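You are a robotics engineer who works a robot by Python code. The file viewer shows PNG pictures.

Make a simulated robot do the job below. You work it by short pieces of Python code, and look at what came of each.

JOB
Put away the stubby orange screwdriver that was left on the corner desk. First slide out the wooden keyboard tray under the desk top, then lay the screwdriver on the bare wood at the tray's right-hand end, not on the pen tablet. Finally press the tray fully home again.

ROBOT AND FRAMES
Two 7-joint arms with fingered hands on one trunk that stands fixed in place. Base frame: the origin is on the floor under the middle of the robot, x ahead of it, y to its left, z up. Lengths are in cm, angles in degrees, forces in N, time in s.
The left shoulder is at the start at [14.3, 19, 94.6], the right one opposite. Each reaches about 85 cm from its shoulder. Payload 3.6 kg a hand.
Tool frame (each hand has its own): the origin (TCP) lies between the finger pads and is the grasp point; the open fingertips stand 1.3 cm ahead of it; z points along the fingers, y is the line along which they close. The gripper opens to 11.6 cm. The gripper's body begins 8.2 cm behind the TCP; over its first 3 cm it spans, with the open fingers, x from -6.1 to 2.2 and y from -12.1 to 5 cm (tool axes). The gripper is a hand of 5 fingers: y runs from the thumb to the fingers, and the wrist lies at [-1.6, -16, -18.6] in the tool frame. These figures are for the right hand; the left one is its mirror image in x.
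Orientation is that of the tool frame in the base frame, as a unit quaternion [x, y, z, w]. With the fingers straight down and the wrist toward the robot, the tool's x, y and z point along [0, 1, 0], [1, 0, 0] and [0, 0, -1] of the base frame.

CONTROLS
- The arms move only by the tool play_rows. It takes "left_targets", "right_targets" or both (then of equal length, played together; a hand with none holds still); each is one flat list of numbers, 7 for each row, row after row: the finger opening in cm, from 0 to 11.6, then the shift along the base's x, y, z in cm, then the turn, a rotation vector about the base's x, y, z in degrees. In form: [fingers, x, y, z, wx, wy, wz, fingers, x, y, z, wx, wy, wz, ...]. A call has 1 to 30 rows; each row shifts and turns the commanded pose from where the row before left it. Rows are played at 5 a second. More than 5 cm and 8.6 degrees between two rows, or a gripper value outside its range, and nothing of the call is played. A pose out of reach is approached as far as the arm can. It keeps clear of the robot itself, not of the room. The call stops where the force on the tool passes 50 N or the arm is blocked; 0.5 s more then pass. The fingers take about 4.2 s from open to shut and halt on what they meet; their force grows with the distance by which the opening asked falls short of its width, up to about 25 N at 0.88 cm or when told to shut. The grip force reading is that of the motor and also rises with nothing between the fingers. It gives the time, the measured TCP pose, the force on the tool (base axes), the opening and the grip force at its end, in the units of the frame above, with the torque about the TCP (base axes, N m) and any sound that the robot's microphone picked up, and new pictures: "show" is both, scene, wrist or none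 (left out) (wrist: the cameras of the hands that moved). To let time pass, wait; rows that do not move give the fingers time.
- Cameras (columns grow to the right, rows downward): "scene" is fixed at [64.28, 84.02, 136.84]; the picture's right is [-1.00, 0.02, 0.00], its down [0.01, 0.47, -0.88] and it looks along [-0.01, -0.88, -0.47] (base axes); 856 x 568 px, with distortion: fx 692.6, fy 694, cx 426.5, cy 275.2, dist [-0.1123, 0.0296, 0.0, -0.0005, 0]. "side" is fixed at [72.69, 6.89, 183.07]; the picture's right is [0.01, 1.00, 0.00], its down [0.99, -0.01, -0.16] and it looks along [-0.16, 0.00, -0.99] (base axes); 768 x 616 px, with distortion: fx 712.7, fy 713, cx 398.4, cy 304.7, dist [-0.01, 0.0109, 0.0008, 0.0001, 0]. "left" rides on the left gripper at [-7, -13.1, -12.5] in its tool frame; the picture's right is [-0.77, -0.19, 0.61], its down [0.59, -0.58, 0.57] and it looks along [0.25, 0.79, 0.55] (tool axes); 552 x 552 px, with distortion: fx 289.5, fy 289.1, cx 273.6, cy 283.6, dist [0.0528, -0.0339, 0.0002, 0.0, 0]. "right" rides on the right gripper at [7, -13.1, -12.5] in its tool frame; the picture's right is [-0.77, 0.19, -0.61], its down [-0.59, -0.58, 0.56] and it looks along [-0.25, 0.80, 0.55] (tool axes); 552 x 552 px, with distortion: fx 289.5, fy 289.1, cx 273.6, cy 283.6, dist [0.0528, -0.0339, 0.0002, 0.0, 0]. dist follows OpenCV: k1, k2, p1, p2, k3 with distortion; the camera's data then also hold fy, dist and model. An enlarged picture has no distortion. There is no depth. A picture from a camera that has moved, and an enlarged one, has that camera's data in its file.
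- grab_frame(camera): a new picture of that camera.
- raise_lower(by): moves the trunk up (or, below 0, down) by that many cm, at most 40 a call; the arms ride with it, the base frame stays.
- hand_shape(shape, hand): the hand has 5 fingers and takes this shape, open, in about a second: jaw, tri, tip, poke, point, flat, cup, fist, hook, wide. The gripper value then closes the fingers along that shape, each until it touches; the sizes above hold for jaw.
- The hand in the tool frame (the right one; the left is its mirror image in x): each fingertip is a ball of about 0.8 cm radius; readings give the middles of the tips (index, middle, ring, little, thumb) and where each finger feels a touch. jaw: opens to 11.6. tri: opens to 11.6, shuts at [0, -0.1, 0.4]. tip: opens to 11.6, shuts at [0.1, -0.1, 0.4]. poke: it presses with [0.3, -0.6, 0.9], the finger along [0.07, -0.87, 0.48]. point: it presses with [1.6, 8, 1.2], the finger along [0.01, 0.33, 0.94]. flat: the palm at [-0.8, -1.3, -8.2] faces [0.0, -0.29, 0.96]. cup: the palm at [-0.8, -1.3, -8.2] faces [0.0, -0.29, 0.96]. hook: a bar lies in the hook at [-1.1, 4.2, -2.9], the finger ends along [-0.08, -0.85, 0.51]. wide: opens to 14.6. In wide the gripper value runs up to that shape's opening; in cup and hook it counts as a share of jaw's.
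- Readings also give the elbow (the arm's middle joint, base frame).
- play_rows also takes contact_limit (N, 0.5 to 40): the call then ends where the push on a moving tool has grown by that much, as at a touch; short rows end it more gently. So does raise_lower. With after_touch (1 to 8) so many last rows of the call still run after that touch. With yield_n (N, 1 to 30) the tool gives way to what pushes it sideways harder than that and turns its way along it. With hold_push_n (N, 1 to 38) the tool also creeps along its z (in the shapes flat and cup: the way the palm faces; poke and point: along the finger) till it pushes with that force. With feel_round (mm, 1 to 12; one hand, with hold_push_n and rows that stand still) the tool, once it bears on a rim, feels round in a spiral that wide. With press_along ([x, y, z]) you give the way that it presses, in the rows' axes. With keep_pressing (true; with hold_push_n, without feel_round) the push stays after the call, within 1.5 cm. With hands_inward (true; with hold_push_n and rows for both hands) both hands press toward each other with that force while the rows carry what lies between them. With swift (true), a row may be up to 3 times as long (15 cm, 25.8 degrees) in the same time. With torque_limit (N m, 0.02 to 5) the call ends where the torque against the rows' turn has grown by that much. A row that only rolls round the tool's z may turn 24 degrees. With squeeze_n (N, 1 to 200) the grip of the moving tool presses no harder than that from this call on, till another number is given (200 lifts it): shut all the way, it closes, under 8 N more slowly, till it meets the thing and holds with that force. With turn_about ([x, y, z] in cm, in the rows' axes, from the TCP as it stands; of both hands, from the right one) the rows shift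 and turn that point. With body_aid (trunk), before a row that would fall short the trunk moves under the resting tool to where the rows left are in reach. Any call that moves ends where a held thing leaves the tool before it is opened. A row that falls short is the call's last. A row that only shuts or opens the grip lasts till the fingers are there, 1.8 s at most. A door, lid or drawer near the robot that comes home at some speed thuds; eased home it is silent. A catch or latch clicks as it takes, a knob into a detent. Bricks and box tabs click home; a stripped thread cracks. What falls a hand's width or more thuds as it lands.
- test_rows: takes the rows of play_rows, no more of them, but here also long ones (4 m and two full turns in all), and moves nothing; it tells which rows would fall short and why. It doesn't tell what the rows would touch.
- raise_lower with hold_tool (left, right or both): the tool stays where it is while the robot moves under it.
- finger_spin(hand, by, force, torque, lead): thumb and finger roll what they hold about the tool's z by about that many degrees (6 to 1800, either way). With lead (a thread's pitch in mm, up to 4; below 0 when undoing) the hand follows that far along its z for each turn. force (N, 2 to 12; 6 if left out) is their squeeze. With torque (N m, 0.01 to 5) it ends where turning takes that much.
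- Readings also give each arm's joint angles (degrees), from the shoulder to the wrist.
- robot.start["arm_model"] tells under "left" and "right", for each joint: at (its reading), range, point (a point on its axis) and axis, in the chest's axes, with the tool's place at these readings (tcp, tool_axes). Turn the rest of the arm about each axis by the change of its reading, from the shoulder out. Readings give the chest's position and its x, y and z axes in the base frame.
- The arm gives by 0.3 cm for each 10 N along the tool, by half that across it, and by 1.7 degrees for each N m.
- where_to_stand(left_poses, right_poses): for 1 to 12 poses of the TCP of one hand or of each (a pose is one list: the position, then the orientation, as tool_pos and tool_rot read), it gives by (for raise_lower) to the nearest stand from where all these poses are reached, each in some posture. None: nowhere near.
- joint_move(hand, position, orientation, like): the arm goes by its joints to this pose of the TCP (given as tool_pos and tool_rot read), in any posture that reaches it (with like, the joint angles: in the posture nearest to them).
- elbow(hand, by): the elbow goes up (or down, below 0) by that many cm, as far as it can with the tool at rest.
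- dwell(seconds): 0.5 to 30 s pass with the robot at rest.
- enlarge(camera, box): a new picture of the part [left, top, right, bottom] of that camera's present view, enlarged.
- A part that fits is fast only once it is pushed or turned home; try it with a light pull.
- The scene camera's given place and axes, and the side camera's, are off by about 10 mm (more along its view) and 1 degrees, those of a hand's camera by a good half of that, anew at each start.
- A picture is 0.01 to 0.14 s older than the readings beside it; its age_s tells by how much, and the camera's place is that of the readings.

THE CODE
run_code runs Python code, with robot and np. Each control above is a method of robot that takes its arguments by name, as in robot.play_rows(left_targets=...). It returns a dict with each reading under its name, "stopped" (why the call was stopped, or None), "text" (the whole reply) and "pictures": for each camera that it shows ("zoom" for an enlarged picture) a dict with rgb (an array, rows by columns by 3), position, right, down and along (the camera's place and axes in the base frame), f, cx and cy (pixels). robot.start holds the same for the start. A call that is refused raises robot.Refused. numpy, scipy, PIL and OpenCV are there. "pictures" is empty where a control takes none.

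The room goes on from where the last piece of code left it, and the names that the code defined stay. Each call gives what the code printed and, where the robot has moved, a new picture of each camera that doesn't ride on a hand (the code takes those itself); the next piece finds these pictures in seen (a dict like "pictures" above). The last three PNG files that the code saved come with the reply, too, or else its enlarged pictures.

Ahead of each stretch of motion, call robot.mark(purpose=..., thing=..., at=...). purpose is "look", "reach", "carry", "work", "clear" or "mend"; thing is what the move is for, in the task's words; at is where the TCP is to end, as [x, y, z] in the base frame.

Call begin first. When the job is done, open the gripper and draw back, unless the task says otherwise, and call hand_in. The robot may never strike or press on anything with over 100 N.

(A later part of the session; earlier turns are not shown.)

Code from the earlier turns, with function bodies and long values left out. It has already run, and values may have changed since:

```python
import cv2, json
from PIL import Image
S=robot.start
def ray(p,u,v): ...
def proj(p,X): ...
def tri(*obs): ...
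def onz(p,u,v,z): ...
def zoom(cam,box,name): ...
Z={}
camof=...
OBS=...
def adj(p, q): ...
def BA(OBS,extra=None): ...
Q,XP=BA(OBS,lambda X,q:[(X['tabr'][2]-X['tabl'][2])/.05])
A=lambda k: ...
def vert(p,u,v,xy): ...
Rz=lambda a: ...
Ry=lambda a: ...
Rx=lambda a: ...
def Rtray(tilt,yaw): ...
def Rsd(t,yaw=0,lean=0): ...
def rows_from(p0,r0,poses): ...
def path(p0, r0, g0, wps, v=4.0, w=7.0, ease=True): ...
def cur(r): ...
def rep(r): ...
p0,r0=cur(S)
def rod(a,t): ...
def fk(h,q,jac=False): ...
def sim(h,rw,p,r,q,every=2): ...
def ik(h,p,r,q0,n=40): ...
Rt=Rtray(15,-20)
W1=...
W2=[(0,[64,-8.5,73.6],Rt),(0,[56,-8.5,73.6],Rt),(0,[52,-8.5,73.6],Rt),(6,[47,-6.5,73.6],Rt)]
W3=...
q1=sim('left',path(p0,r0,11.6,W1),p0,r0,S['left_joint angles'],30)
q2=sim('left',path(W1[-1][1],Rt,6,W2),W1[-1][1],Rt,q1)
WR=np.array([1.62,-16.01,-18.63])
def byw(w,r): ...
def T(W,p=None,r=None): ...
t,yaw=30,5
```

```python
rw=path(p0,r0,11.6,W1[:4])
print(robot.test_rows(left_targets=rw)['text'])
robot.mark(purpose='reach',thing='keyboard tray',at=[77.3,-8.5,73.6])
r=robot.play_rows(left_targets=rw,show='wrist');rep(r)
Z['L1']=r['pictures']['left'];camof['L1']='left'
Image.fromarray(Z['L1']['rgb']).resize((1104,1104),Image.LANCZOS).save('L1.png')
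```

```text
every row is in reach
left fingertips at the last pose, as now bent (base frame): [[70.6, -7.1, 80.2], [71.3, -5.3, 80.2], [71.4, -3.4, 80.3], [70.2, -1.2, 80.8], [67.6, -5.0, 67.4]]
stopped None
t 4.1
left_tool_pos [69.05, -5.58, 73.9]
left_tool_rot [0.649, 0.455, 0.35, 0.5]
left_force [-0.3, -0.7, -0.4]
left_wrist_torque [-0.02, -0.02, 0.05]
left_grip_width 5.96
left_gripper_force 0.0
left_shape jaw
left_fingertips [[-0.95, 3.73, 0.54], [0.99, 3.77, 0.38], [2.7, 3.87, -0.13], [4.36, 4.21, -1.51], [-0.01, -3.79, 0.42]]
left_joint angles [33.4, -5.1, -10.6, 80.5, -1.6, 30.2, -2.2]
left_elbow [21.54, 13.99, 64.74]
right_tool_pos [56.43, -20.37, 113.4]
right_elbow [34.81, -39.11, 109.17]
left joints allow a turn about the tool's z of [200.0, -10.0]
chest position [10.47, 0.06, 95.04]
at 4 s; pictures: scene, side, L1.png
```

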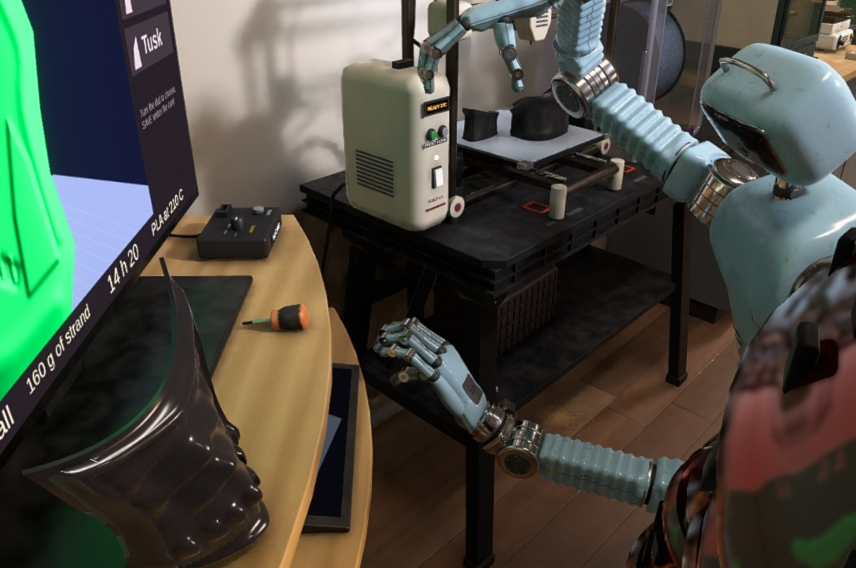

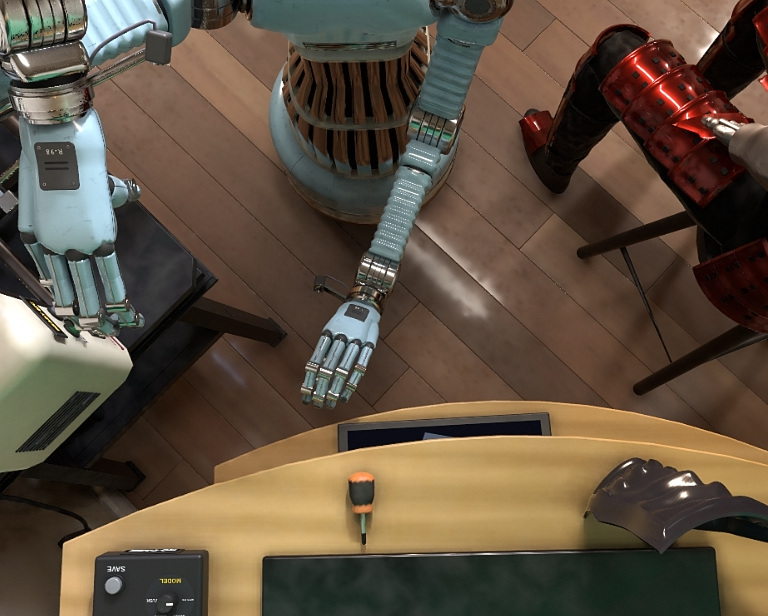

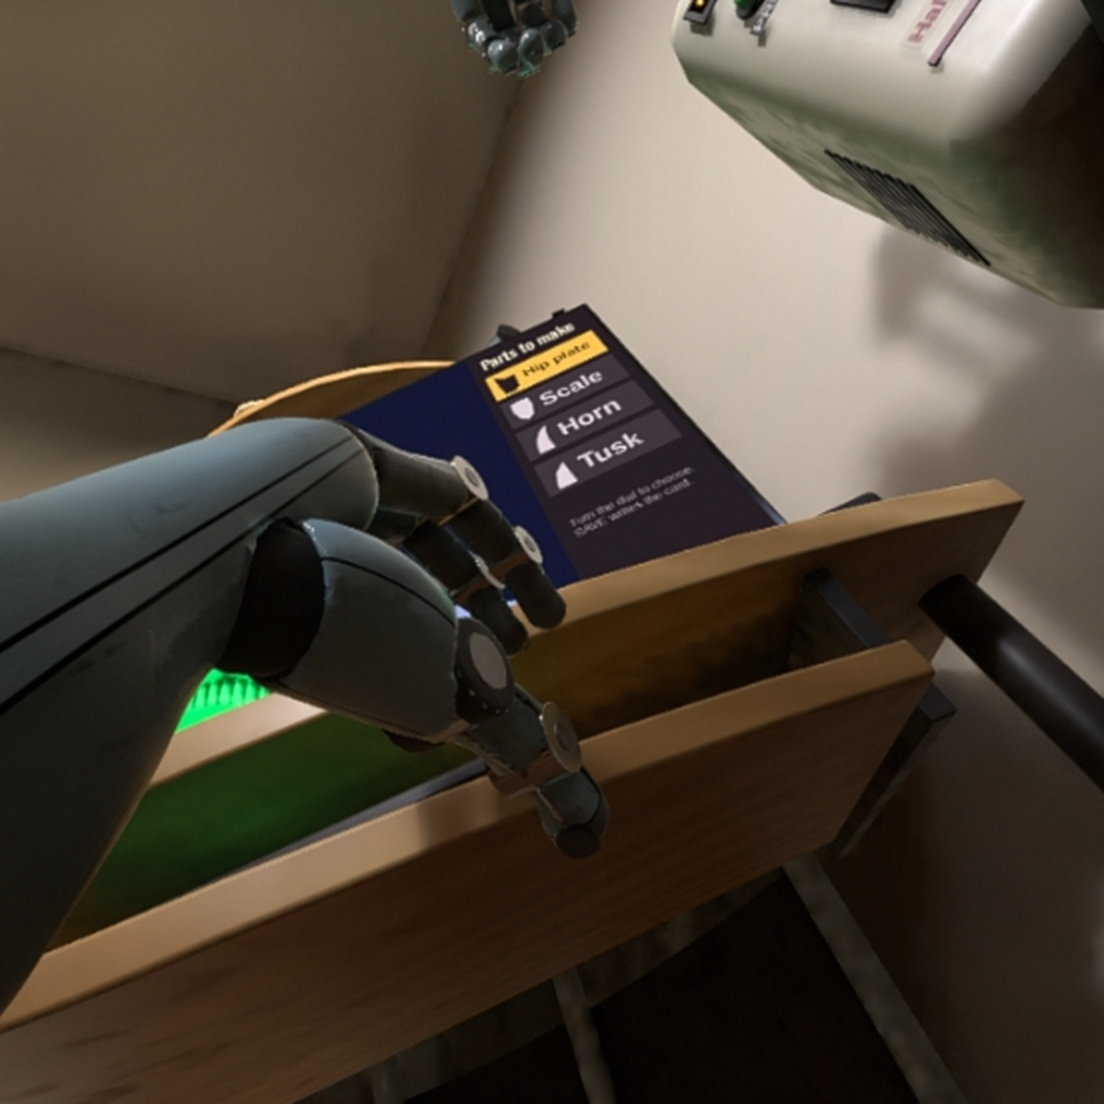

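```python
Z['w']=zoom('left',[380,220,530,370],'w');camof['w']='left'
Z['x']=zoom('left',[200,270,370,440],'x');camof['x']='left'
Z['y']=zoom('scene',[340,300,490,400],'y');camof['y']='scene'
p1,r1=cur(r);tips=p1+r1.apply(r['left_fingertips']);print(tips)
def draw(k,pts,name,rad=0.8,adjd=True):
    p=A(k) if adjd else Z[k];im=p['rgb'].copy()
    for X in np.atleast_2d(pts):
        u=proj(p,X)[0];dd=(np.array(X)-p['position'])@p['along']
        cv2.circle(im,(int(round(u[0])),int(round(u[1]))),max(2,int(rad*p['f']/dd)),(255,0,0),1)
    Image.fromarray(im).save(name+'.png')
draw('x',tips,'x');draw('y',tips,'y');draw('w',[XP['trayc'],XP['deskc']],'w',.1)
```

```text
w (552, 552, 3)
x (552, 552, 3)
y (569, 856, 3)
[[70.11 -6.97 77.37]
 [70.64 -5.1  77.45]
 [70.78 -3.33 77.67]
 [70.18 -1.35 78.35]
 [68.52 -5.4  70.13]]
at 4 s; pictures: x.png, y.png, w.png
```

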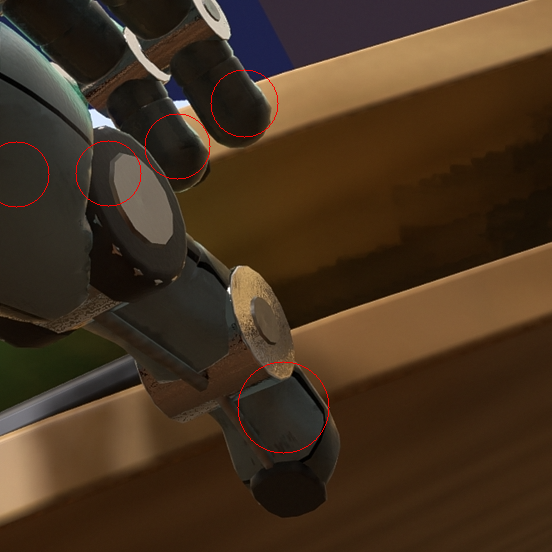

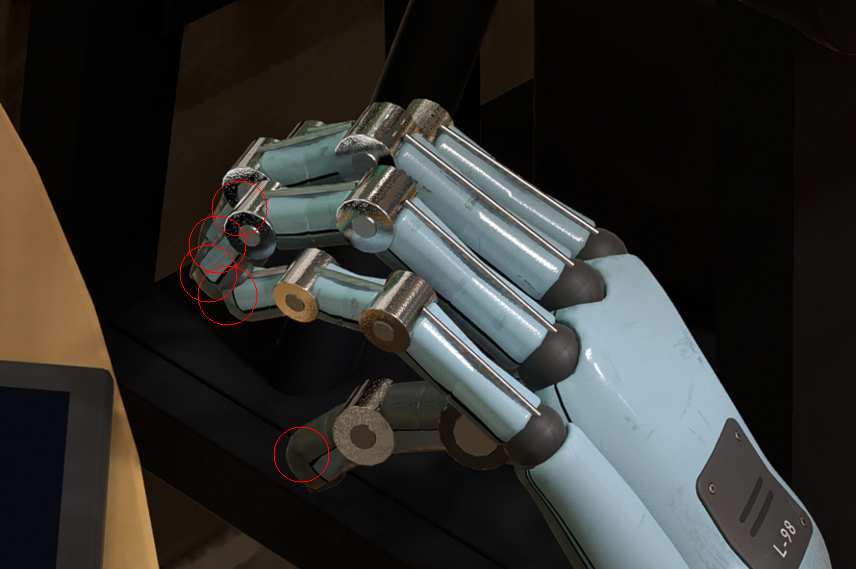

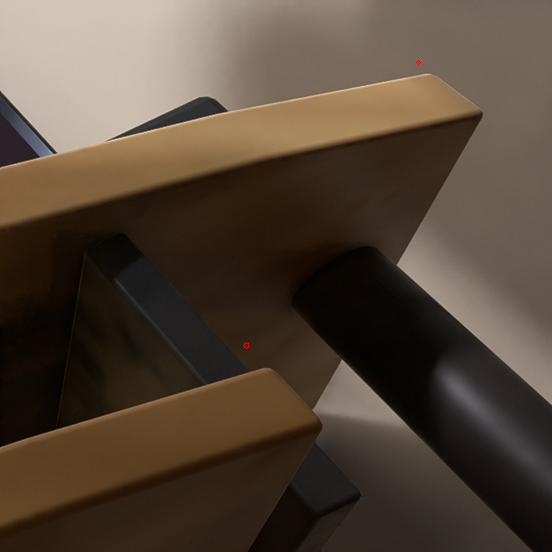

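```python
OBS['trayc'].append(('w',270,368));OBS['deskc'].append(('w',431,73))
OBS['trayb']=[('w',323,422),('c',391,490)]
OBS['deskb']=[('w',483,113),('h',351,526)]
OBS['vent1']=[('p',150,445),('q',184,297),('L1',826/2,151/2)]
tipsA=tips.copy()
def ex(X,q):
    e=[(X['tabr'][2]-X['tabl'][2])/.05]+list((X['trayb']-X['trayc'])[:2]/.1)+list((X['deskb']-X['deskc'])[:2]/.1)
    px=adj(Z['x'],q['left']);py=adj(Z['y'],q['scene'])
    e+=list((proj(px,tipsA[0])[0]-[236,113])/6)+list((proj(px,tipsA[1])[0]-[172,157])/6)
    e+=list((proj(py,tipsA[3])[0]-[246,294])/8)+list((proj(py,tipsA[2])[0]-[214,273])/8)
    return e
Q,XP=BA(OBS,ex)
zt=XP['trayc'][2]
for k,u,v in [('a',91,265),('a',230,207),('a',372,158),('a',518,117),('a',666,88),('g',298,128)]:print(onz(A(k),u,v,zt))
print('tablet corner',onz(A('a'),470,135,zt+1.2))
```

```text
cost 13.002909744948845
scene [-0.48 -0.3   0.03 -0.18 -0.14 -0.18]
side [-0.13 -0.19 -0.51 -0.57 -0.02  0.79]
left [ 0.15 -0.21  0.72  0.    0.1   0.29]
right [-0.01  0.11 -0.09  0.21 -0.13 -0.64]
tip [89.54  1.55 85.18]
mat [ 90.83 -11.58  85.64]
trayc [ 79.68 -21.35  73.93]
tabr [74.77 -1.16 75.33]
tabl [73.78 27.76 75.33]
grey [75.22 10.41 75.41]
save [ 93.09 -29.94  89.44]
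mark [ 95.18 -22.36  90.8 ]
deskc [ 88.67 -38.91  84.3 ]
spike [ 86.55  31.98 110.95]
trayb [ 79.71 -21.42  72.22]
deskb [ 88.69 -38.92  81.96]
vent1 [ 68.96 -32.16  97.08]
[ 79.66 -21.35  73.93]
[ 77.01 -14.56  73.93]
[74.78 -7.57 73.93]
[72.93 -0.33 73.93]
[71.67  7.02 73.93]
[70.65 21.   73.93]
tablet corner [73.75 -2.61 75.13]
at 4 s; pictures: none, as the robot has not moved
```

```python
for n,ux,uy in [('IP',(215,350),(371,416)),('MCP',(75,255),(480,415)),('end',(290,488),(322,478))]:
    X,e=tri((A('x'),*ux),(A('y'),*uy));print(n,X,e,r1.inv().apply(X-p1))
# intersect with the tool plane x=0
for n,ux,x0 in [('IPdisc',(263,320),-1.0),('MCPdisc',(143,198),-1.3),('end',(290,488),0)]:
    o,d=ray(A('x'),*ux);o=r1.inv().apply(o-p1);d=r1.inv().apply(d);print(n,o+d*(x0-o[0])/d[0])
for tilt in (15,10,5,0):
    Rr=Rtray(tilt,-20)
    print(tilt,T([(5,[77.8,-9.2,73.1],Rr),(0,[64,-9.2,73.1],Rr),(0,[56,-9.2,73.1],Rr),(0,[52,-9.2,73.1],Rr),(5,[47,-8,73.1],Rr)],p1,r1))
Z['z']=zoom('scene',[400,0,580,120],'z')
```

```text
IP [66.91 -5.19 71.28] [0.18, 0.18] [-0.36 -3.08 -1.4 ]
MCP [63.87 -4.19 72.09] [0.13, 0.13] [-0.46 -3.12 -4.7 ]
end [68.29 -5.32 69.17] [0.07, 0.07] [-0.01 -4.78  0.43]
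IPdisc [-1.   -2.89 -0.92]
MCPdisc [-1.3  -2.43 -4.12]
end [ 0.   -4.87  0.38]
15 every row is in reach
10 every row is in reach
5 left hand would fall short: row 1 (row 1: the arm is stretched; short by 0.5 cm and 0.0 degrees; another posture of the arm reaches the last pose; with body_aid the robot
0 left hand would fall short: row 1 (row 1: the arm is stretched; short by 1.8 cm and 3.0 degrees; another posture of the arm reaches the last pose; with body_aid the robot
z (569, 856, 3)
at 4 s; pictures: scene, side, z.png
```

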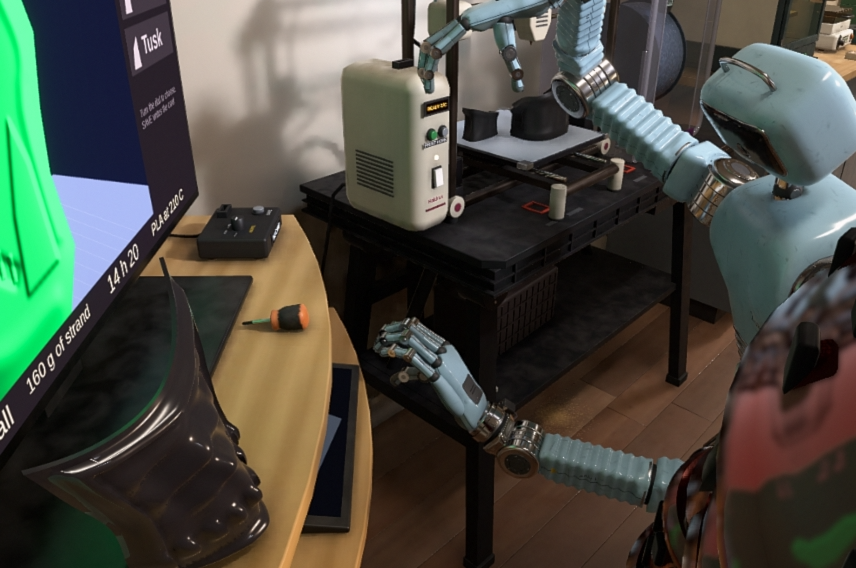

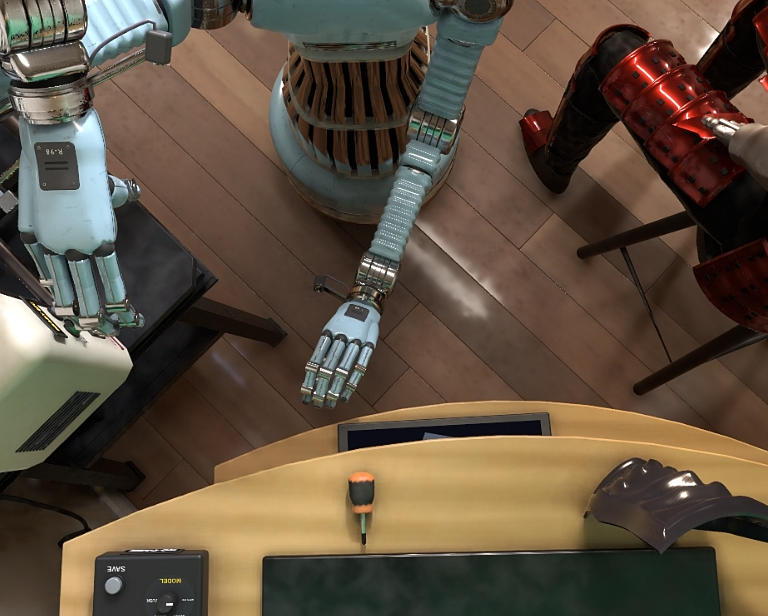

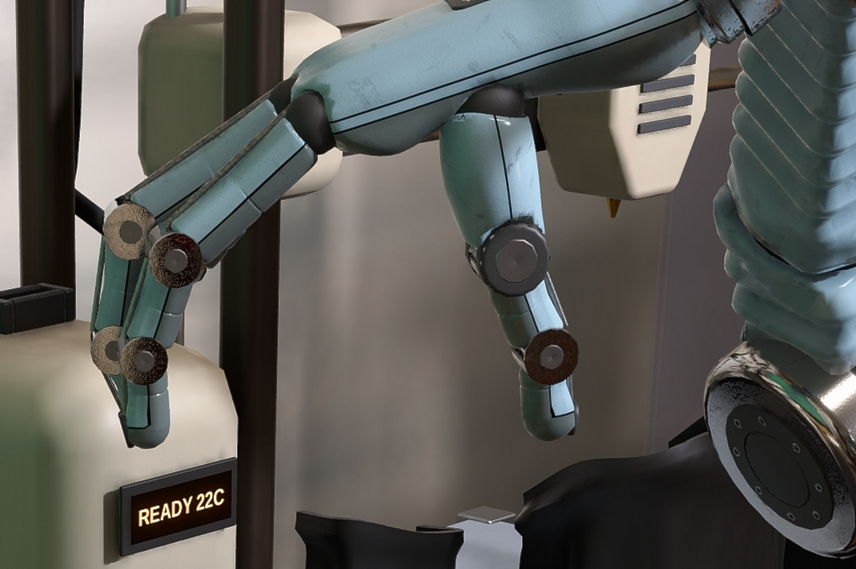

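```python
Rt=Rtray(11,-20);pg=np.array([77.6,-9.2,72.8])
rw=path(p1,r1,6,[(5.8,[72.5,-7.6,72.8],Rtray(12,-20)),(5.2,pg,Rt)],v=2.0)
print(robot.test_rows(left_targets=rw)['text'])
r=robot.play_rows(left_targets=rw);rep(r)
if r['stopped'] is None and np.linalg.norm(r['left_force'])<4:
    r=robot.play_rows(left_targets=[0,0,0,0,0,0,0]*3,squeeze_n=20,show='wrist');print(r['text'])
    Image.fromarray(r['pictures']['left']['rgb']).resize((1104,1104),Image.LANCZOS).save('L2.png')
    zoom('scene',[290,300,440,400],'y')
```

```text
every row is in reach
left fingertips at the last pose, as now bent (base frame): [[78.2, -10.3, 76.4], [78.8, -8.5, 76.5], [79.0, -6.8, 76.7], [78.2, -4.7, 77.3], [77.2, -9.0, 69.0]]
stopped None
t 6.0
left_tool_pos [77.52, -9.02, 72.81]
left_tool_rot [0.632, 0.443, 0.365, 0.52]
left_force [0.3, 0.6, 0.7]
left_wrist_torque [0.01, 0.01, 0.02]
left_grip_width 5.27
left_gripper_force 0.2
left_shape jaw
left_fingertips [[-0.91, 3.4, 0.4], [0.98, 3.37, 0.53], [2.67, 3.5, -0.05], [4.37, 3.85, -1.68], [-0.06, -3.5, 0.5]]
left_joint angles [59.3, -1.9, -16.7, 39.5, 19.5, 52.9, -10.3]
left_elbow [33.93, 12.15, 71.36]
right_tool_pos [56.42, -20.4, 113.4]
right_elbow [34.72, -39.1, 109.28]
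left joints allow a turn about the tool's z of [190.0, -40.0]
chest position [10.5, 0.05, 94.99]
t: 7.8
left_tool_pos: [77.51, -9.08, 72.69]
left_tool_rot: [0.63, 0.44, 0.369, 0.523]
left_force: [3.4, -1.1, -0.6]
left_mean force: [0.82, -0.58, -0.11]
left_wrist_torque: [-0.07, -0.55, 0.06]
left_grip_width: 2.6
left_gripper_force: 20.2
left_shape: jaw
left_fingertips: [[-0.86, 2.1, 0.45], [0.96, 2.18, 0.43], [2.7, 2.08, -0.04], [4.39, 1.94, -1.69], [-0.06, -1.93, 0.45]]
left_touch: [[-0.81, 1.6, 0.54], [0.86, 1.6, 0.47], [2.67, 1.48, 0.07], -, [-0.28, -0.94, -2.03]]
left_joint angles: [60.2, -2.0, -16.8, 37.4, 19.3, 54.8, -10.0]
left_elbow: [34.0, 12.09, 71.19]
right_tool_pos: [56.38, -20.39, 113.44]
right_tool_rot: [0.707, 0.707, 0.0, -0.001]
right_force: [-0.3, 0.7, -0.6]
right_mean force: [-0.34, 0.09, 0.14]
right_wrist_torque: [0.0, -0.04, -0.01]
right_grip_width: 11.6
right_gripper_force: 0.0
right_shape: jaw
right_fingertips: [[0.89, 6.49, 0.54], [-0.96, 6.61, 0.56], [-2.77, 6.63, -0.03], [-4.41, 6.65, -1.95], [-0.03, -6.74, 0.38]]
right_joint angles: [122.8, 74.0, -32.3, 97.9, -101.3, 114.0, -134.3]
right_elbow: [34.72, -39.1, 109.28]
left joints allow a turn about the tool's z of: [190.0, -40.0]
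trunk travel left (down, up): [-14.3, 62.0]
chest position: [10.63, -0.14, 95.02]
chest axes: [[0.9365, -0.0001, -0.3506], [0.0003, 1.0, 0.0004], [0.3506, -0.0005, 0.9365]]
y (569, 856, 3)
at 8 s; pictures: scene, side, L2.png, y.png
```

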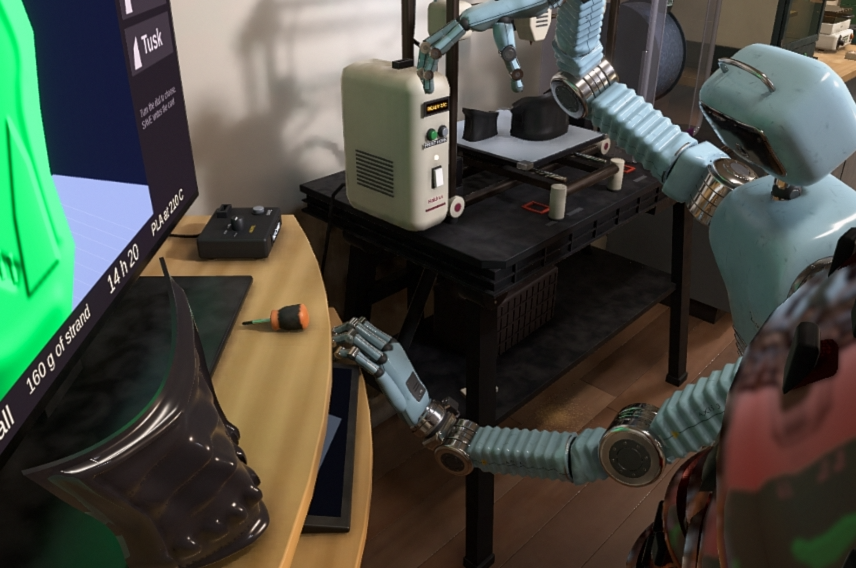

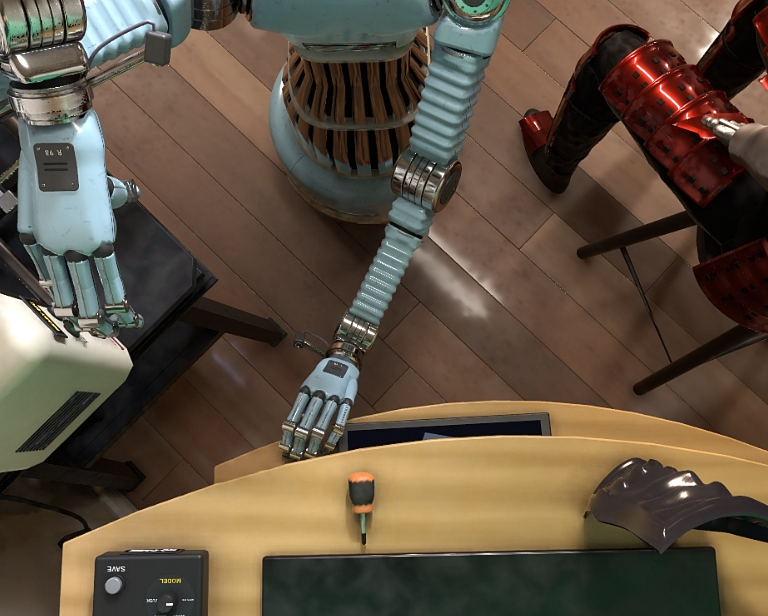

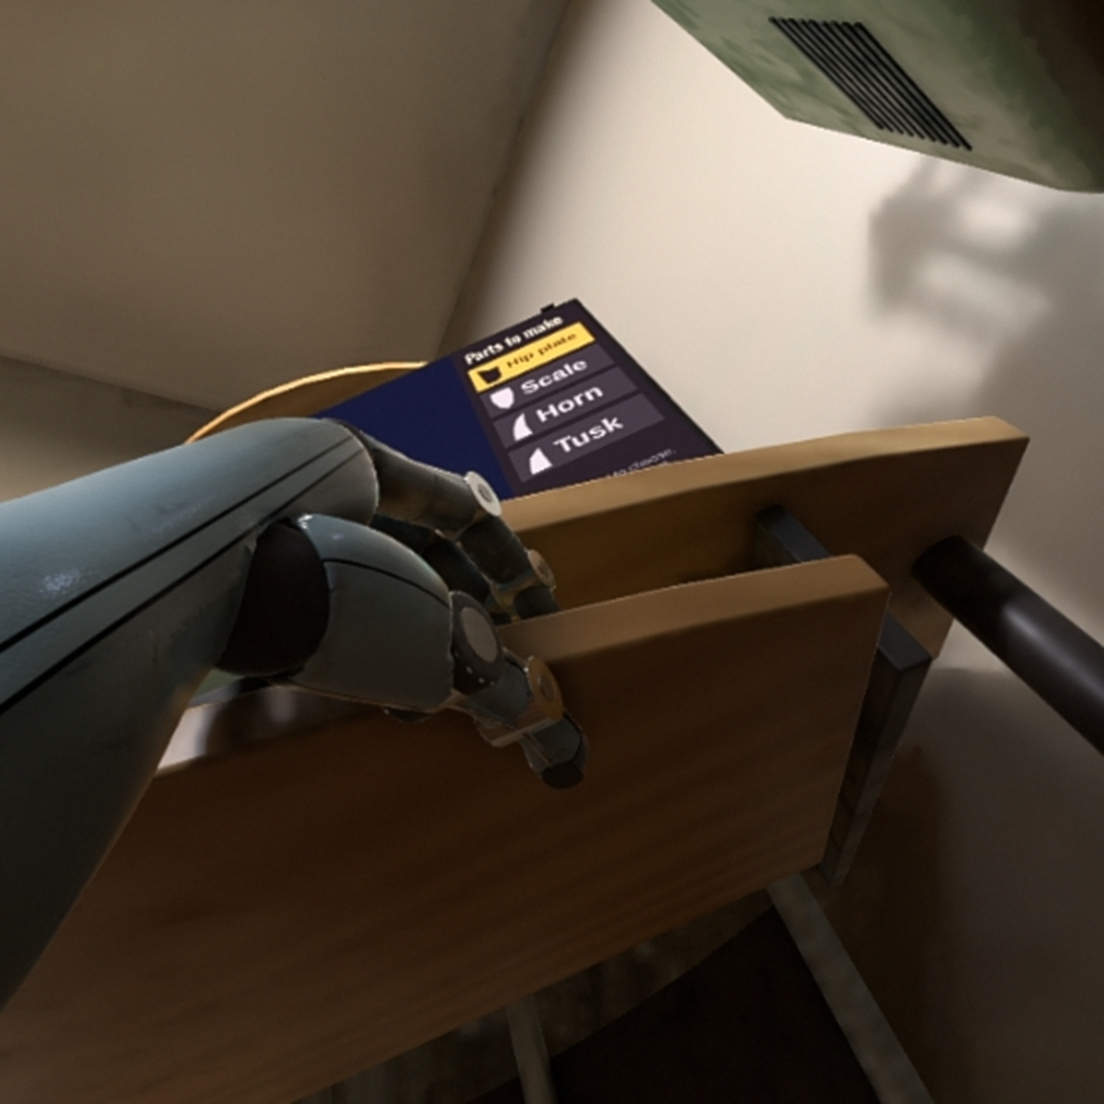

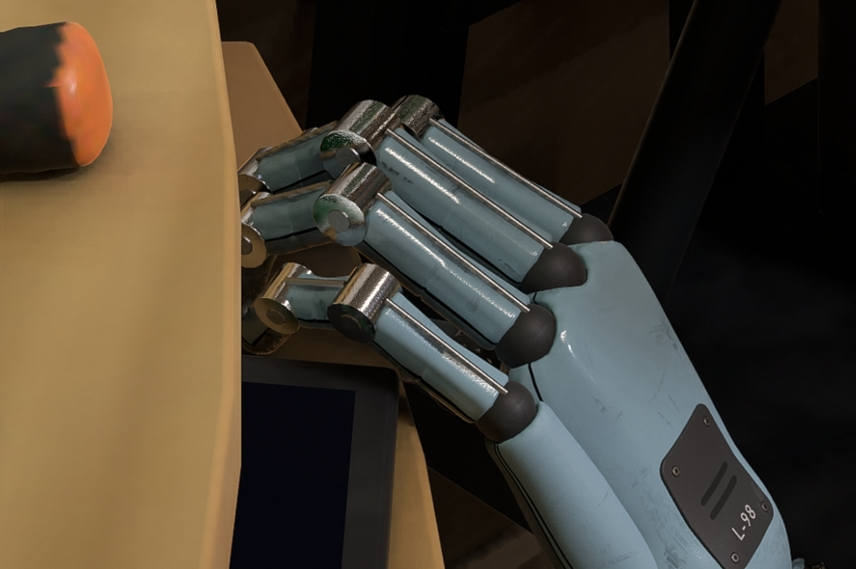

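```python
pA,rA=cur(r);touchA=r['left_touch']
Z['L2']=r['pictures']['left'];camof['L2']='left'
robot.mark(purpose='work',thing='keyboard tray',at=[53,-9.2,72.8])
rw=[]
for d in [.3,.6]+[1.0]*11: rw+=[0,-d,0,0,0,0,0]
r=robot.play_rows(left_targets=rw,contact_limit=22);rep(r);print([l for l in r['text'].split('\n') if not l.startswith(('left','right','chest','trunk'))])
```

```text
stopped None
t 13.0
left_tool_pos [65.69, -9.15, 72.75]
left_tool_rot [0.631, 0.44, 0.368, 0.523]
left_force [4.3, -1.1, 0.7]
left_wrist_torque [-0.1, -0.54, 0.02]
left_grip_width 2.5
left_gripper_force 20.0
left_shape jaw
left_fingertips [[-0.86, 2.1, 0.45], [1.03, 2.13, 0.38], [2.62, 2.04, 0.0], [4.39, 1.94, -1.69], [-0.01, -1.82, 0.39]]
left_touch [[-0.81, 1.63, 0.49], [0.91, 1.52, 0.48], [2.61, 1.51, 0.18], None, [-0.28, -0.9, -1.76]]
left_joint angles [33.9, -1.8, -23.1, 75.8, 17.7, 41.3, -19.7]
left_elbow [21.93, 15.03, 64.26]
right_tool_pos [56.35, -20.4, 113.44]
right_elbow [34.78, -39.21, 109.19]
left joints allow a turn about the tool's z of [160.0, -20.0]
chest position [10.49, -0.02, 95.11]
['t: 13.0']
at 13 s; pictures: scene, side
```

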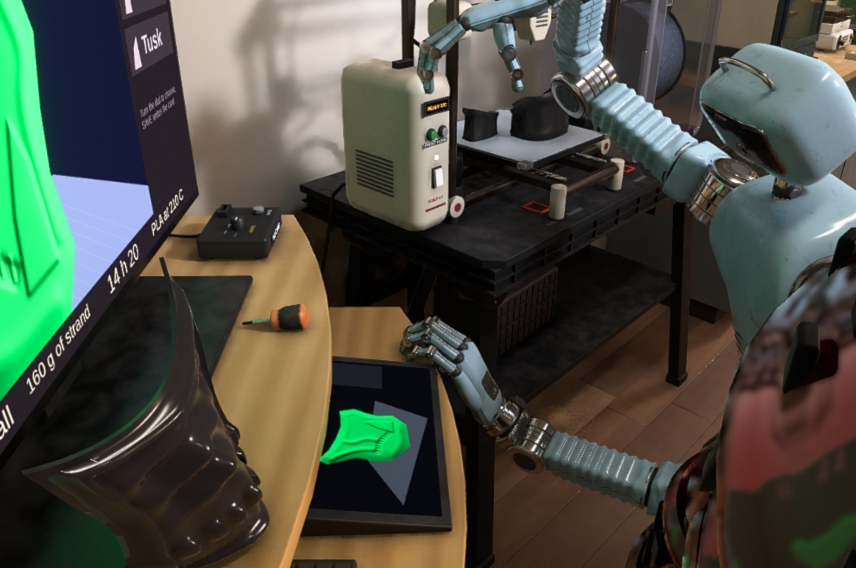

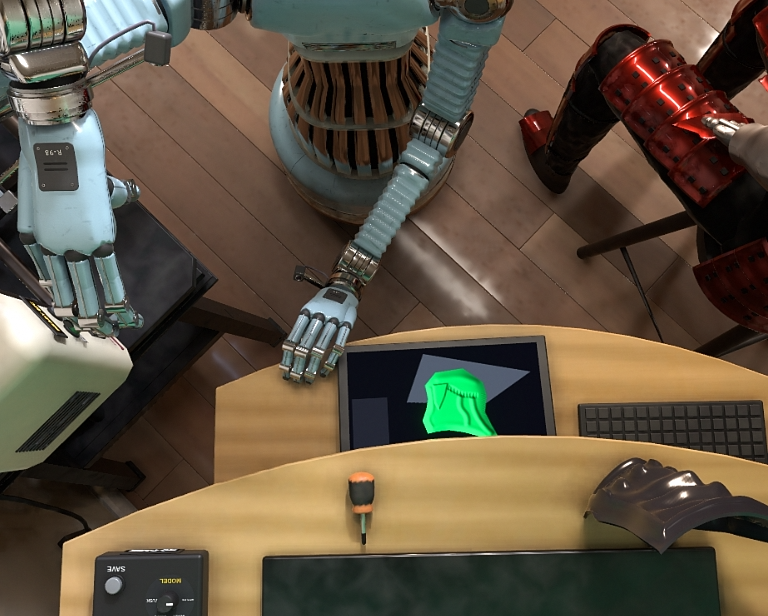

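```python
rw=[0,-1,0,0,0,0,0]*13
print(robot.test_rows(left_targets=rw)['text'])
r=robot.play_rows(left_targets=rw,contact_limit=5);rep(r);print([l for l in r['text'].split('\n') if not l.startswith(('left','right','chest','trunk'))])
Z['a2']=zoom('side',[170,260,470,500],'a2');camof['a2']='side'
```

```text
every row is in reach
left fingertips at the last pose, as now bent (base frame): [[53.0, -10.1, 74.8], [53.6, -8.4, 74.8], [53.8, -6.7, 74.8], [52.8, -4.5, 75.1], [52.6, -9.1, 71.0]]
stopped stopped in row 13 (left hand): the force on the tool changed by as much as was asked; the commanded pose now lies on the row's line, as far along as the tool got
t 18.9
left_tool_pos [53.4, -9.16, 72.71]
left_tool_rot [0.629, 0.439, 0.37, 0.525]
left_force [-0.6, -0.6, 1.1]
left_wrist_torque [-0.07, -0.54, 0.0]
left_grip_width 2.47
left_gripper_force 19.6
left_shape jaw
left_fingertips [[-0.78, 2.12, 0.53], [0.86, 2.08, 0.49], [2.72, 2.01, -0.1], [4.39, 1.94, -1.69], [-0.01, -1.82, 0.39]]
left_touch [[-0.88, 1.54, 0.59], [0.86, 1.59, 0.59], [2.75, 1.54, 0.04], None, [-0.31, -0.86, -1.79]]
left_joint angles [13.1, -1.2, -32.1, 95.8, 12.9, 40.2, -24.6]
left_elbow [10.71, 16.89, 63.01]
right_tool_pos [56.34, -20.39, 113.39]
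right_elbow [34.78, -39.21, 109.19]
left joints allow a turn about the tool's z of [200.0, 0.0]
chest position [10.44, 0.0, 95.11]
['t: 18.9', "stopped in row 13 (left hand): the force on the tool changed by as much as was asked; the commanded pose now lies on the row's line, as far along as the tool got"]
a2 (614, 768, 3)
at 19 s; pictures: scene, side, a2.png
```

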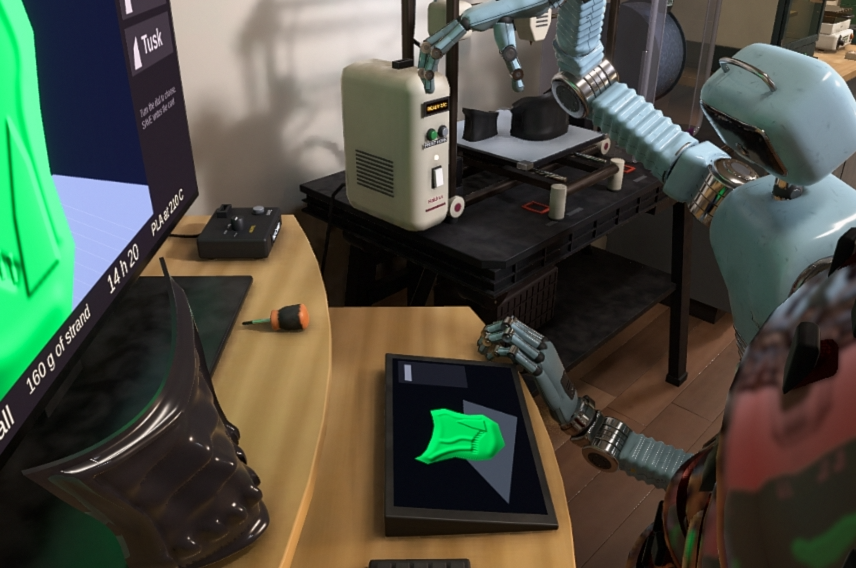

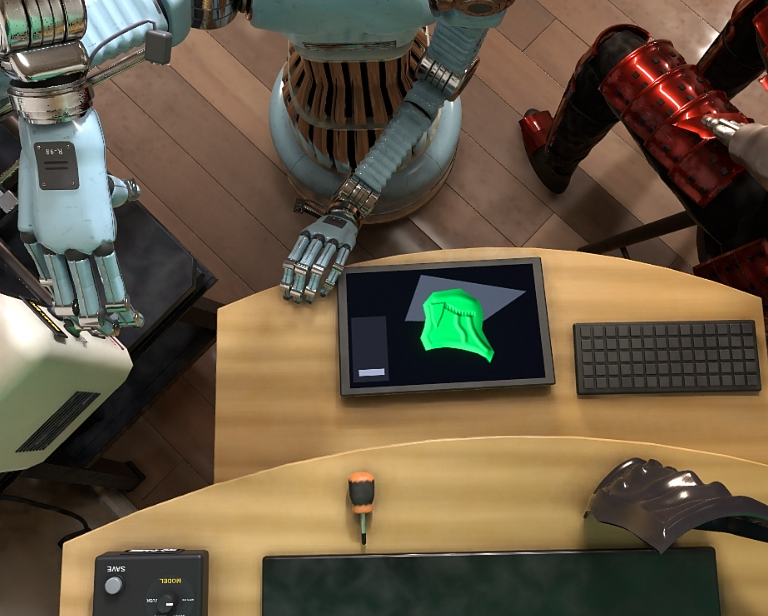

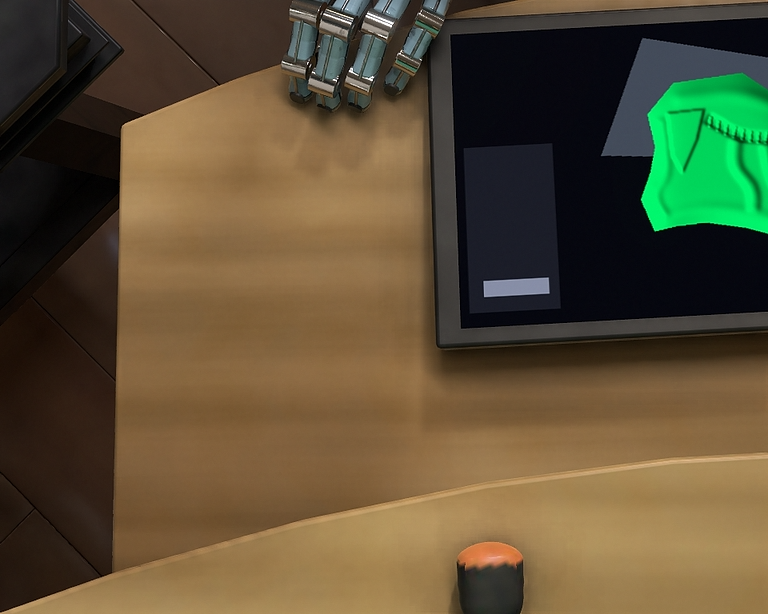

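```python
pB,rB=cur(r);qB=r['left_joint angles']
print('touch',pA+rA.apply([t for t in touchA if t]),pB+rB.apply([t for t in r['left_touch'] if t]))
print('tip bottoms',(pB+rB.apply(r['left_fingertips']))[:,2]-.8)
OBS['trayc'].append(('L2',858/2,553/2));OBS['trayb'].append(('L2',891/2,588/2))
OBS['deskc'].append(('L2',996/2,415/2));OBS['deskb'].append(('L2',1030/2,439/2))
Q,XP=BA(OBS,lambda X,q:ex(X,q)+[(X['trayc'][2]-74.03)/.1])
butt=tri((A('a'),542,283),(A('b'),463,270),(A('c'),152,137),(A('d'),324,276));neck=tri((A('a'),546,408),(A('b'),330,284));print(butt,neck)
print('sides',onz(A('a'),503,335,86.1),onz(A('a'),583,335,86.1),'mid',tri((A('a'),543,338),(A('b'),403,276)))
print('tray corner now',onz(A('a2'),122,126,74.03),'tablet rear',tri((A('a2'),438,347),(adj(seen['scene'],Q['scene']),386,354)))
```

```text
touch [[ 78.   -10.13  74.16]
 [ 78.51  -8.53  74.18]
 [ 78.73  -6.69  74.15]
 [ 75.38  -8.6   72.13]] [[ 53.9  -10.28  74.12]
 [ 54.5   -8.65  74.18]
 [ 54.63  -6.69  74.23]
 [ 51.5   -8.8   72.18]]
tip bottoms [73.9  73.88 73.92 74.14 70.05]
cost 13.664034015524766
scene [-0.52 -0.28  0.05 -0.17 -0.12 -0.16]
side [-0.11 -0.2  -0.5  -0.59 -0.01  0.81]
left [ 0.12 -0.19  0.82  0.06  0.14  0.28]
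right [-0.01  0.09 -0.09  0.23 -0.12 -0.62]
tip [89.55  1.56 85.22]
mat [ 90.84 -11.56  85.68]
trayc [ 79.69 -21.33  73.99]
tabr [74.79 -1.14 75.38]
tabl [73.82 27.77 75.37]
grey [75.25 10.42 75.46]
save [ 93.08 -29.91  89.48]
mark [ 95.17 -22.34  90.85]
deskc [ 88.67 -38.88  84.35]
spike [ 86.57  31.98 110.96]
trayb [ 79.72 -21.39  72.28]
deskb [ 88.69 -38.89  82.01]
vent1 [ 68.96 -32.12  97.11]
(array([80.14,  1.45, 86.41]), [0.1, 0.17, 0.16, 0.13]) (array([85.37,  1.5 , 85.68]), [0.02, 0.02])
sides [82.23 -0.29 86.1 ] [82.3   3.18 86.1 ] mid (array([82.43,  1.44, 85.99]), [0.02, 0.02])
tray corner now [ 55.77 -21.28  74.03] tablet rear (array([69.61, -1.9 , 77.56]), [0.01, 0.01])
at 19 s; pictures: none, as the robot has not moved
```

```python
import itertools
Rg=Rsd(26,4);pG=np.array([81.9,1.45,86.45]);pPre=pG+np.array([-3.0,0,5.5])
back=(5.5,[48.8,-9.0,72.8],Rt)
ok=[]
for y1,ro1,w2,(ti2,ya2,ro2) in itertools.product((-20,-5,-32),(0,),([35,2,88],[37,8,90],[36,-3,88]),((40,-20,0),(40,-5,0),(35,-5,25),(50,-35,0),(22,0,0))):
    r_1=Rtray(16,y1)
    r_2=Rx(ro2)*Rtray(ti2,ya2)
    r_3=Rsd(33,35)
    W=[back,(6,[48.8,-9,81],r_1),(6.5,byw(w2,r_2),r_2),(7,byw([51,10,103],r_3),r_3),(7,pPre,Rg),(7,pG,Rg)]
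    s=T(W,pB,rB);print(y1,w2,(ti2,ya2,ro2),W[2][1].round(0),s[:95])
    if s.startswith('every'):ok.append(W)
print(len(ok),W[3][1])
```

```text
-20 [35, 2, 88] (40, -20, 0) [58. -8. 88.] left hand would fall short: row 4, 5, 6 (row 4: joint 5 at its end (1 is at the shoulder); shor
-20 [35, 2, 88] (40, -5, 0) [59. -2. 88.] left hand would fall short: row 4, 5, 6 (row 4: joint 5, 7 at its end (1 is at the shoulder); s
-20 [35, 2, 88] (35, -5, 25) [59. -2. 89.] left hand would fall short: row 4, 5, 6 (row 4: joint 5, 7 at its end (1 is at the shoulder); s
-20 [35, 2, 88] (50, -35, 0) [ 54. -13.  84.] left hand would fall short: row 3, 4, 5, 6 (row 3: joint 5 at its end (1 is at the shoulder); s
-20 [35, 2, 88] (22, 0, 0) [58.  0. 96.] left hand would fall short: row 4, 5, 6 (row 4: joint 5 at its end (1 is at the shoulder); shor
-20 [37, 8, 90] (40, -20, 0) [60. -2. 90.] left hand would fall short: row 4, 5 (row 4: joint 5 at its end (1 is at the shoulder); short b
-20 [37, 8, 90] (40, -5, 0) [61.  4. 90.] left hand would fall short: row 4, 5, 6 (row 4: joint 5 at its end (1 is at the shoulder); shor
-20 [37, 8, 90] (35, -5, 25) [61.  4. 91.] left hand would fall short: row 4, 5, 6 (row 4: joint 5 at its end (1 is at the shoulder); shor
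-20 [37, 8, 90] (50, -35, 0) [56. -7. 86.] left hand would fall short: row 3, 4 (row 3: joint 4, 5 at its end (1 is at the shoulder); shor
-20 [37, 8, 90] (22, 0, 0) [60.  6. 98.] left hand would fall short: row 4, 5 (row 4: joint 4, 5 at its end (1 is at the shoulder); shor
-20 [36, -3, 88] (40, -20, 0) [ 59. -13.  88.] left hand would fall short: row 4, 5, 6 (row 4: joint 5 at its end (1 is at the shoulder); shor
-20 [36, -3, 88] (40, -5, 0) [60. -7. 88.] left hand would fall short: row 4, 5, 6 (row 4: joint 5, 7 at its end (1 is at the shoulder); s
-20 [36, -3, 88] (35, -5, 25) [60. -7. 89.] left hand would fall short: row 4, 5, 6 (row 4: joint 5, 7 at its end (1 is at the shoulder); s
-20 [36, -3, 88] (50, -35, 0) [ 55. -18.  84.] left hand would fall short: row 4, 5, 6 (row 4: joint 5 at its end (1 is at the shoulder); shor
-20 [36, -3, 88] (22, 0, 0) [59. -5. 96.] left hand would fall short: row 4, 5, 6 (row 4: joint 5 at its end (1 is at the shoulder); shor
-5 [35, 2, 88] (40, -20, 0) [58. -8. 88.] left hand would fall short: row 4, 5, 6 (row 4: joint 5 at its end (1 is at the shoulder); shor
-5 [35, 2, 88] (40, -5, 0) [59. -2. 88.] left hand would fall short: row 4, 5, 6 (row 4: joint 5, 7 at its end (1 is at the shoulder); s
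-5 [35, 2, 88] (35, -5, 25) [59. -2. 89.] left hand would fall short: row 4, 5, 6 (row 4: joint 5, 7 at its end (1 is at the shoulder); s
-5 [35, 2, 88] (50, -35, 0) [ 54. -13.  84.] left hand would fall short: row 3, 4, 5, 6 (row 3: joint 5 at its end (1 is at the shoulder); s
-5 [35, 2, 88] (22, 0, 0) [58.  0. 96.] left hand would fall short: row 4, 5, 6 (row 4: joint 5 at its end (1 is at the shoulder); shor
-5 [37, 8, 90] (40, -20, 0) [60. -2. 90.] left hand would fall short: row 4, 5 (row 4: joint 5 at its end (1 is at the shoulder); short b
-5 [37, 8, 90] (40, -5, 0) [61.  4. 90.] left hand would fall short: row 4, 5, 6 (row 4: joint 5 at its end (1 is at the shoulder); shor
-5 [37, 8, 90] (35, -5, 25) [61.  4. 91.] left hand would fall short: row 4, 5, 6 (row 4: joint 5 at its end (1 is at the shoulder); shor
-5 [37, 8, 90] (50, -35, 0) [56. -7. 86.] left hand would fall short: row 3, 4 (row 3: joint 4, 5 at its end (1 is at the shoulder); shor
-5 [37, 8, 90] (22, 0, 0) [60.  6. 98.] left hand would fall short: row 4, 5 (row 4: joint 4, 5 at its end (1 is at the shoulder); shor
-5 [36, -3, 88] (40, -20, 0) [ 59. -13.  88.] left hand would fall short: row 4, 5, 6 (row 4: joint 5 at its end (1 is at the shoulder); shor
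-5 [36, -3, 88] (40, -5, 0) [60. -7. 88.] left hand would fall short: row 4, 5, 6 (row 4: joint 5, 7 at its end (1 is at the shoulder); s
-5 [36, -3, 88] (35, -5, 25) [60. -7. 89.] left hand would fall short: row 4, 5, 6 (row 4: joint 5, 7 at its end (1 is at the shoulder); s
-5 [36, -3, 88] (50, -35, 0) [ 55. -18.  84.] left hand would fall short: row 4, 5, 6 (row 4: joint 5 at its end (1 is at the shoulder); shor
-5 [36, -3, 88] (22, 0, 0) [59. -5. 96.] left hand would fall short: row 4, 5, 6 (row 4: joint 5 at its end (1 is at the shoulder); shor
-32 [35, 2, 88] (40, -20, 0) [58. -8. 88.] every row is in reach
-32 [35, 2, 88] (40, -5, 0) [59. -2. 88.] left hand would fall short: row 4, 5, 6 (row 4: joint 5, 7 at its end (1 is at the shoulder); s
-32 [35, 2, 88] (35, -5, 25) [59. -2. 89.] every row is in reach
-32 [35, 2, 88] (50, -35, 0) [ 54. -13.  84.] every row is in reach
-32 [35, 2, 88] (22, 0, 0) [58.  0. 96.] left hand would fall short: row 4, 5, 6 (row 4: joint 5 at its end (1 is at the shoulder); shor
-32 [37, 8, 90] (40, -20, 0) [60. -2. 90.] every row is in reach
-32 [37, 8, 90] (40, -5, 0) [61.  4. 90.] every row is in reach
-32 [37, 8, 90] (35, -5, 25) [61.  4. 91.] every row is in reach
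-32 [37, 8, 90] (50, -35, 0) [56. -7. 86.] every row is in reach
-32 [37, 8, 90] (22, 0, 0) [60.  6. 98.] left hand would fall short: row 4, 5 (row 4: joint 4, 5 at its end (1 is at the shoulder); shor
-32 [36, -3, 88] (40, -20, 0) [ 59. -13.  88.] left hand would fall short: row 4, 5, 6 (row 4: joint 5 at its end (1 is at the shoulder); shor
-32 [36, -3, 88] (40, -5, 0) [60. -7. 88.] left hand would fall short: row 4, 5, 6 (row 4: joint 5, 7 at its end (1 is at the shoulder); s
-32 [36, -3, 88] (35, -5, 25) [60. -7. 89.] every row is in reach
-32 [36, -3, 88] (50, -35, 0) [ 55. -18.  84.] every row is in reach
-32 [36, -3, 88] (22, 0, 0) [59. -5. 96.] left hand would fall short: row 4, 5, 6 (row 4: joint 5 at its end (1 is at the shoulder); shor
9 [67.38  1.93 86.49]
at 19 s; pictures: scene, side
```

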